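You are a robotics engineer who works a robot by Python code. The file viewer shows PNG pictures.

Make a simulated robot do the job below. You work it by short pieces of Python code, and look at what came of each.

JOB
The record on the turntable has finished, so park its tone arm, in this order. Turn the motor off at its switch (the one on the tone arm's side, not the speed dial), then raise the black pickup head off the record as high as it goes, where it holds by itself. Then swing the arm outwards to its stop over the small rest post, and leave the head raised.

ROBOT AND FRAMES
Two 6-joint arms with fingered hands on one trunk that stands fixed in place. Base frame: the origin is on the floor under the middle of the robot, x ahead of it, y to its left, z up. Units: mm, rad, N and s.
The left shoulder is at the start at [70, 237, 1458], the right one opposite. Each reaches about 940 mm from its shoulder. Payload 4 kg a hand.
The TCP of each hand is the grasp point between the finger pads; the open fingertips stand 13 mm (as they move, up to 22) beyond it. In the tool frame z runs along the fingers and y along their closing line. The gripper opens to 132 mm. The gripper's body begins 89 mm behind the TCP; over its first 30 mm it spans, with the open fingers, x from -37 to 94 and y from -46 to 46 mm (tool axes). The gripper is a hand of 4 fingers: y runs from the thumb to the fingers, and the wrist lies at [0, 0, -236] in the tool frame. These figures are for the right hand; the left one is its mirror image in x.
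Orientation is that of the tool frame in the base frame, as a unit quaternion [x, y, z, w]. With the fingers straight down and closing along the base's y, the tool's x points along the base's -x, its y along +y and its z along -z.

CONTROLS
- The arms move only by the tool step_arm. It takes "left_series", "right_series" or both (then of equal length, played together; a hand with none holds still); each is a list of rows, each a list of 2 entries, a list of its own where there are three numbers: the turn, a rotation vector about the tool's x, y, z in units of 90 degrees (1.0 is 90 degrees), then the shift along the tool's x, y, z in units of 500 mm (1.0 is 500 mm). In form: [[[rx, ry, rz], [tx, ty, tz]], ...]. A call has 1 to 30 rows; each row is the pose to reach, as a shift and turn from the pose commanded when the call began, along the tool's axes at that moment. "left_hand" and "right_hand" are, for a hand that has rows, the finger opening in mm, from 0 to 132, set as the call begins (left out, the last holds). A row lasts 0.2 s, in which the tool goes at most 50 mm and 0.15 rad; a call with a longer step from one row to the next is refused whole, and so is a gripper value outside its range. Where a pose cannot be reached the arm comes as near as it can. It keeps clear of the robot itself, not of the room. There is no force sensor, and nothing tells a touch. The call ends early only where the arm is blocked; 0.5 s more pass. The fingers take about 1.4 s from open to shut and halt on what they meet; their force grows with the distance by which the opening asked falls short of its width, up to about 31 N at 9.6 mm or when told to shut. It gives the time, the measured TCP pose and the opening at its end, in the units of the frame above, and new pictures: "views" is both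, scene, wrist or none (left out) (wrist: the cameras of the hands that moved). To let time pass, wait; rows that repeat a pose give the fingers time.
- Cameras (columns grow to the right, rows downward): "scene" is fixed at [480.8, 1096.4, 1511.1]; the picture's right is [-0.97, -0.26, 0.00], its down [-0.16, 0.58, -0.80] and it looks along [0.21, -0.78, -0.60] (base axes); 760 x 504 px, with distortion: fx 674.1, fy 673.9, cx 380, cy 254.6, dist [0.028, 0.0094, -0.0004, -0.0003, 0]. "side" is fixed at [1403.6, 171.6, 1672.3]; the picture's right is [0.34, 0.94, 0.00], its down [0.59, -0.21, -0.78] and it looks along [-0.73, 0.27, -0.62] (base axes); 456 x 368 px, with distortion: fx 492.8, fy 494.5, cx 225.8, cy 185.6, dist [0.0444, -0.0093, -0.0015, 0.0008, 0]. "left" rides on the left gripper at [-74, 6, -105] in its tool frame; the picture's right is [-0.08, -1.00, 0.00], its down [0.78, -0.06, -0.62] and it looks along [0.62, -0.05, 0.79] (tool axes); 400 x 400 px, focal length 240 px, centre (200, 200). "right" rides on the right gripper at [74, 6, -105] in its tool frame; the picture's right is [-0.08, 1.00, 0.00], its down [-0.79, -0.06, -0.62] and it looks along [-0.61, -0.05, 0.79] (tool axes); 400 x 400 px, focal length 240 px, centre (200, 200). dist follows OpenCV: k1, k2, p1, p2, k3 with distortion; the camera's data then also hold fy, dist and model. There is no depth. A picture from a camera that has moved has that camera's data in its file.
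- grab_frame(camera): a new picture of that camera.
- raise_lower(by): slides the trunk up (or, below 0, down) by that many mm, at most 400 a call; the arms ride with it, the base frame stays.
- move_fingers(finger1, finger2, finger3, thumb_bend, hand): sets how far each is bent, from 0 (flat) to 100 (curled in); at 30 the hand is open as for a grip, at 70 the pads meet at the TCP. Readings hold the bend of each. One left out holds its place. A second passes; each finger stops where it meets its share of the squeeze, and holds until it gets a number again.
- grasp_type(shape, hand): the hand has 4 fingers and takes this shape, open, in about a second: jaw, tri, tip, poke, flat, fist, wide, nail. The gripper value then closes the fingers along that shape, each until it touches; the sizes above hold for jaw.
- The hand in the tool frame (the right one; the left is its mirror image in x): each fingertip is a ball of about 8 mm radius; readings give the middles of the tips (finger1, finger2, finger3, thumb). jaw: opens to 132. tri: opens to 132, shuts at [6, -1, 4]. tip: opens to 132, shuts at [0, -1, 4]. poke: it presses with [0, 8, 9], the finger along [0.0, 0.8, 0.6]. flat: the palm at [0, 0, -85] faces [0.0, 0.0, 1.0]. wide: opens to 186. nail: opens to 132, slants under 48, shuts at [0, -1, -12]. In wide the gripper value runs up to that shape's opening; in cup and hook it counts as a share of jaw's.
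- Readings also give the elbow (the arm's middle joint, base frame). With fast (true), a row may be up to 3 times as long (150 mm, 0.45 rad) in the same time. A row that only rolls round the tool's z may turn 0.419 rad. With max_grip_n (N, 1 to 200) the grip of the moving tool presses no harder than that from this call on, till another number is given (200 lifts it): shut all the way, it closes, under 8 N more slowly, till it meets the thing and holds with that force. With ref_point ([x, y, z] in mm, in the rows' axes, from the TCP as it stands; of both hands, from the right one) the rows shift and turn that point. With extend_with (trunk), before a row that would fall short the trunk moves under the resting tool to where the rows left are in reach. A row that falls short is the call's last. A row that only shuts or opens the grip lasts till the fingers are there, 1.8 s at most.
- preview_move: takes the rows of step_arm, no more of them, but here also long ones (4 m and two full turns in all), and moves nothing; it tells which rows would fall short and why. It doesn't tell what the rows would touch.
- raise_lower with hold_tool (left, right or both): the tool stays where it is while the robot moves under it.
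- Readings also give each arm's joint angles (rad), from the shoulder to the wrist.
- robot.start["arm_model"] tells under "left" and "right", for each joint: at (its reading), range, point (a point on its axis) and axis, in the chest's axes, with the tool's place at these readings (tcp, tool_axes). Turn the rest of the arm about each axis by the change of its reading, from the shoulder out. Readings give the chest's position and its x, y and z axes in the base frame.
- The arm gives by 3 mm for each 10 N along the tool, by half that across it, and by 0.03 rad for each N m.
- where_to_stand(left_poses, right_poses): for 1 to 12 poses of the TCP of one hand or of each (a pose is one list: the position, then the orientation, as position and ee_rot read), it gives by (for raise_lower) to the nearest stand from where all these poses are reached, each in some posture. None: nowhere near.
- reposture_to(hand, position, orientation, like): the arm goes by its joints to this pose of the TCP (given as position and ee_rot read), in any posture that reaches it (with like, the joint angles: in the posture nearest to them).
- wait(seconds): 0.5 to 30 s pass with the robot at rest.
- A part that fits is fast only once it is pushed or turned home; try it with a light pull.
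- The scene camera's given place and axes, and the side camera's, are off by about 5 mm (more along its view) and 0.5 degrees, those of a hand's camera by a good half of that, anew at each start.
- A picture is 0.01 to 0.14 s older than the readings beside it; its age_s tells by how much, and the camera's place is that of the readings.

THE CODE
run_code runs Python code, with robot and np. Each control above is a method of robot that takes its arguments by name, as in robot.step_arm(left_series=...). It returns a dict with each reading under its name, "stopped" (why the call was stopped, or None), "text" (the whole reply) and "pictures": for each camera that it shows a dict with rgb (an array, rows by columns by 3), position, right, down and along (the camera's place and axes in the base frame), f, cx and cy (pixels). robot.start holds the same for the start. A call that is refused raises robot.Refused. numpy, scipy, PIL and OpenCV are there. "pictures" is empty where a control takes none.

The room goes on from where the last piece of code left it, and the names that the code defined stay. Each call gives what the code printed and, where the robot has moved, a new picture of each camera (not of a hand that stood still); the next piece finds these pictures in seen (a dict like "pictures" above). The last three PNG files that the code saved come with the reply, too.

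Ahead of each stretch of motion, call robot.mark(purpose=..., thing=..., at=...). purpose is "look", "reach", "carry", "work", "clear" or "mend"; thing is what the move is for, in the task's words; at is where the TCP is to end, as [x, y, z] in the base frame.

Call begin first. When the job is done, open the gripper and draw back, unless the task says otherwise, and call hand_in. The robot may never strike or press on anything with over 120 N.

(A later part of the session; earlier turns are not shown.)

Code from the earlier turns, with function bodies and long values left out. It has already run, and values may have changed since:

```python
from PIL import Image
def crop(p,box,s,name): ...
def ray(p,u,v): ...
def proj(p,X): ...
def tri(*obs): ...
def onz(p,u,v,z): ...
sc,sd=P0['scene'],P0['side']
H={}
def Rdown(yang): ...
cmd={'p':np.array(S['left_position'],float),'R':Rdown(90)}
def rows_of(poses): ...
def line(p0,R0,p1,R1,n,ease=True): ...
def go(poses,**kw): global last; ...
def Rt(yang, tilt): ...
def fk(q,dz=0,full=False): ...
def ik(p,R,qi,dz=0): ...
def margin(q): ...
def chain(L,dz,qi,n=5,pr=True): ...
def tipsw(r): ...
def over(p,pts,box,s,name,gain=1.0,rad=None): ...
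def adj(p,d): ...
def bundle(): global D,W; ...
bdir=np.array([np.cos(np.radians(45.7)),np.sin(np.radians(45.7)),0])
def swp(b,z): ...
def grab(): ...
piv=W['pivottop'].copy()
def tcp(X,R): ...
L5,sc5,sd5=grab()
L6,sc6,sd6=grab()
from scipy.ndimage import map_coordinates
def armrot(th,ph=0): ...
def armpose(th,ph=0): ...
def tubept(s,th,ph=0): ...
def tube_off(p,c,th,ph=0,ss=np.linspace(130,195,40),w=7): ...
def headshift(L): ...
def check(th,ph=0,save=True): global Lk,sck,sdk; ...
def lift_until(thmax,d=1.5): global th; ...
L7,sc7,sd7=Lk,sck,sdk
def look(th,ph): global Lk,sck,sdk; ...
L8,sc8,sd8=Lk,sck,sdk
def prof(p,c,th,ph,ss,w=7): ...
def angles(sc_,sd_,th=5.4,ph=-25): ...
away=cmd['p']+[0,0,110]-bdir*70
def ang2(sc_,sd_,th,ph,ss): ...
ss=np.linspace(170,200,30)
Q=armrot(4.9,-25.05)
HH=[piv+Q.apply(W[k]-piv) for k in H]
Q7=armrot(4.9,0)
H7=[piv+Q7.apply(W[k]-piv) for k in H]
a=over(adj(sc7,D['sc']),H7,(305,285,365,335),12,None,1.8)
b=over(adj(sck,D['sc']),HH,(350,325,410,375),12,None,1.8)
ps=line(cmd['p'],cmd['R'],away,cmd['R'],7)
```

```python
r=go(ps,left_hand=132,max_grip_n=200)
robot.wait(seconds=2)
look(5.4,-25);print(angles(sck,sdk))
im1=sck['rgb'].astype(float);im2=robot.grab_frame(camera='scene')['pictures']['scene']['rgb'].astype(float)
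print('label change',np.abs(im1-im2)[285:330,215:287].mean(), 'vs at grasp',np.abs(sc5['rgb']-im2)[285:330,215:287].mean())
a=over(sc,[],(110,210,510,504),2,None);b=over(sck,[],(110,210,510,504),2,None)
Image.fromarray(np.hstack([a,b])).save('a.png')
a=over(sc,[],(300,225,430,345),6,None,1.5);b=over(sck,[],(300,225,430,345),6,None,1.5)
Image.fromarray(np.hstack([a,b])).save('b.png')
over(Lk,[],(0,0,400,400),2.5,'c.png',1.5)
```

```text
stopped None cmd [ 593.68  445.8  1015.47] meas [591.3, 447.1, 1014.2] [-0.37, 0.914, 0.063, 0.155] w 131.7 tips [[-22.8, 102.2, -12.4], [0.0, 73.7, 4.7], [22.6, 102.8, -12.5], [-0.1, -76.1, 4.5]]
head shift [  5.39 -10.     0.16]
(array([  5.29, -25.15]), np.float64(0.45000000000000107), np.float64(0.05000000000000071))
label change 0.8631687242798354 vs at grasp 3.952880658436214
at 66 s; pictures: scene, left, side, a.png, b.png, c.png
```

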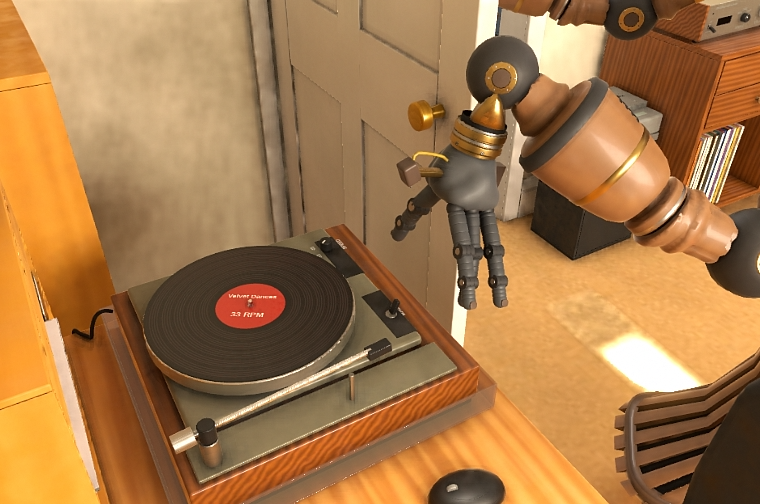

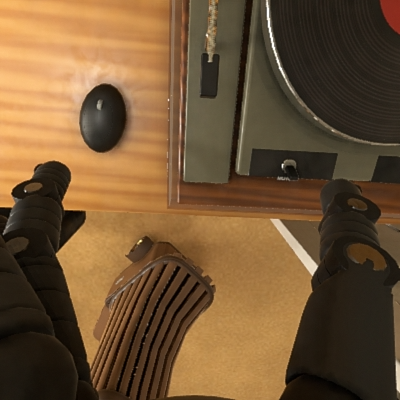

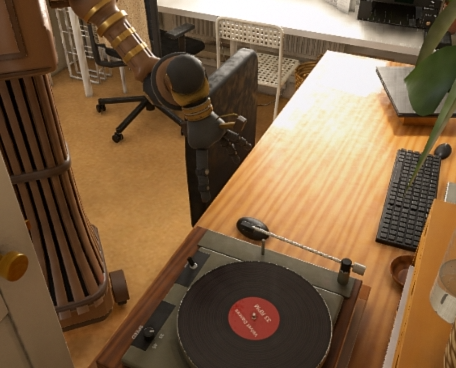

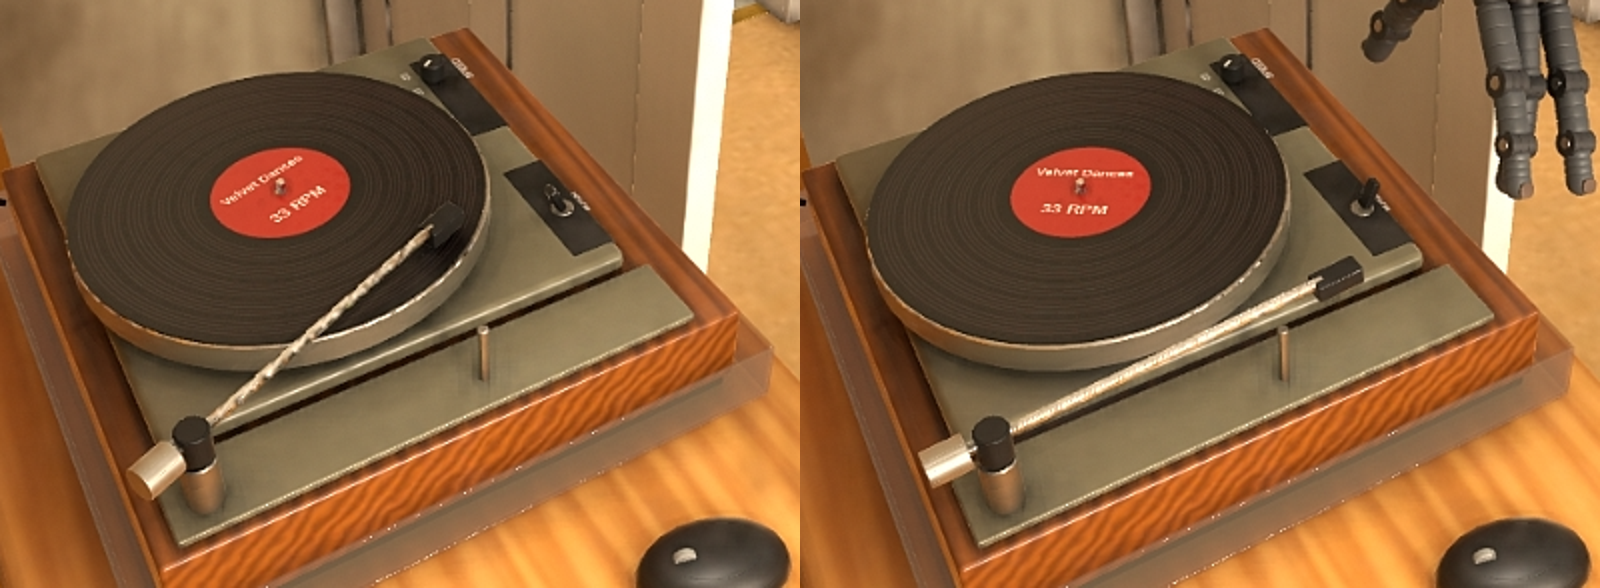

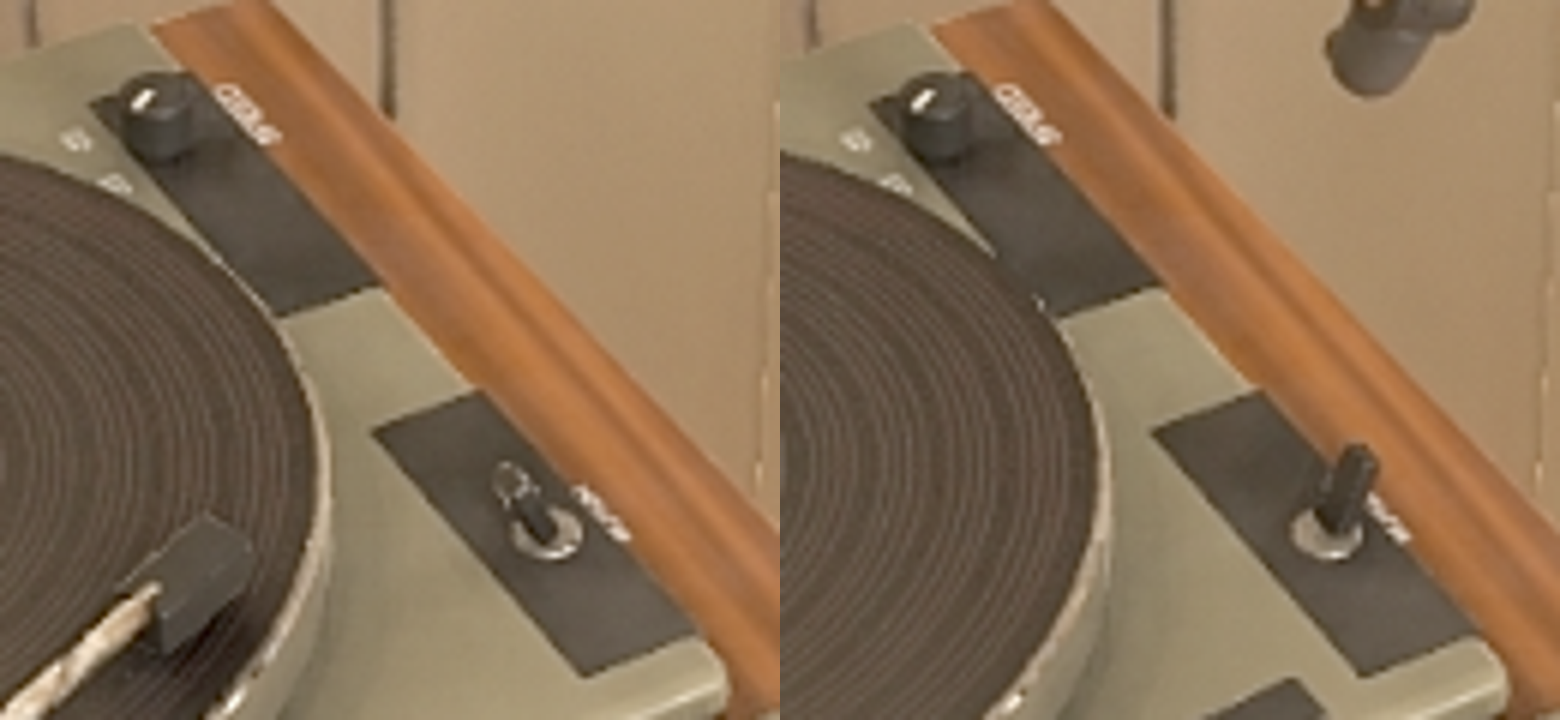

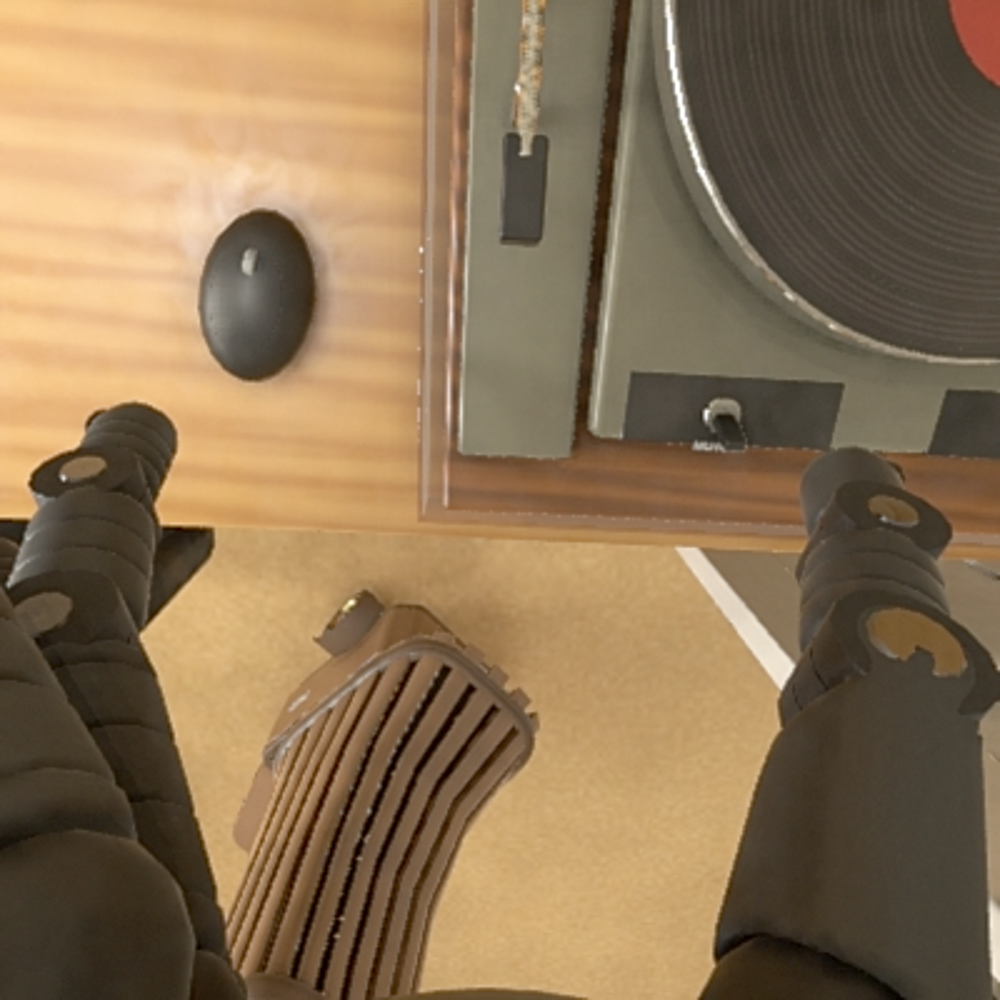

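Request:
hand_in()

```text
Handed in.
```

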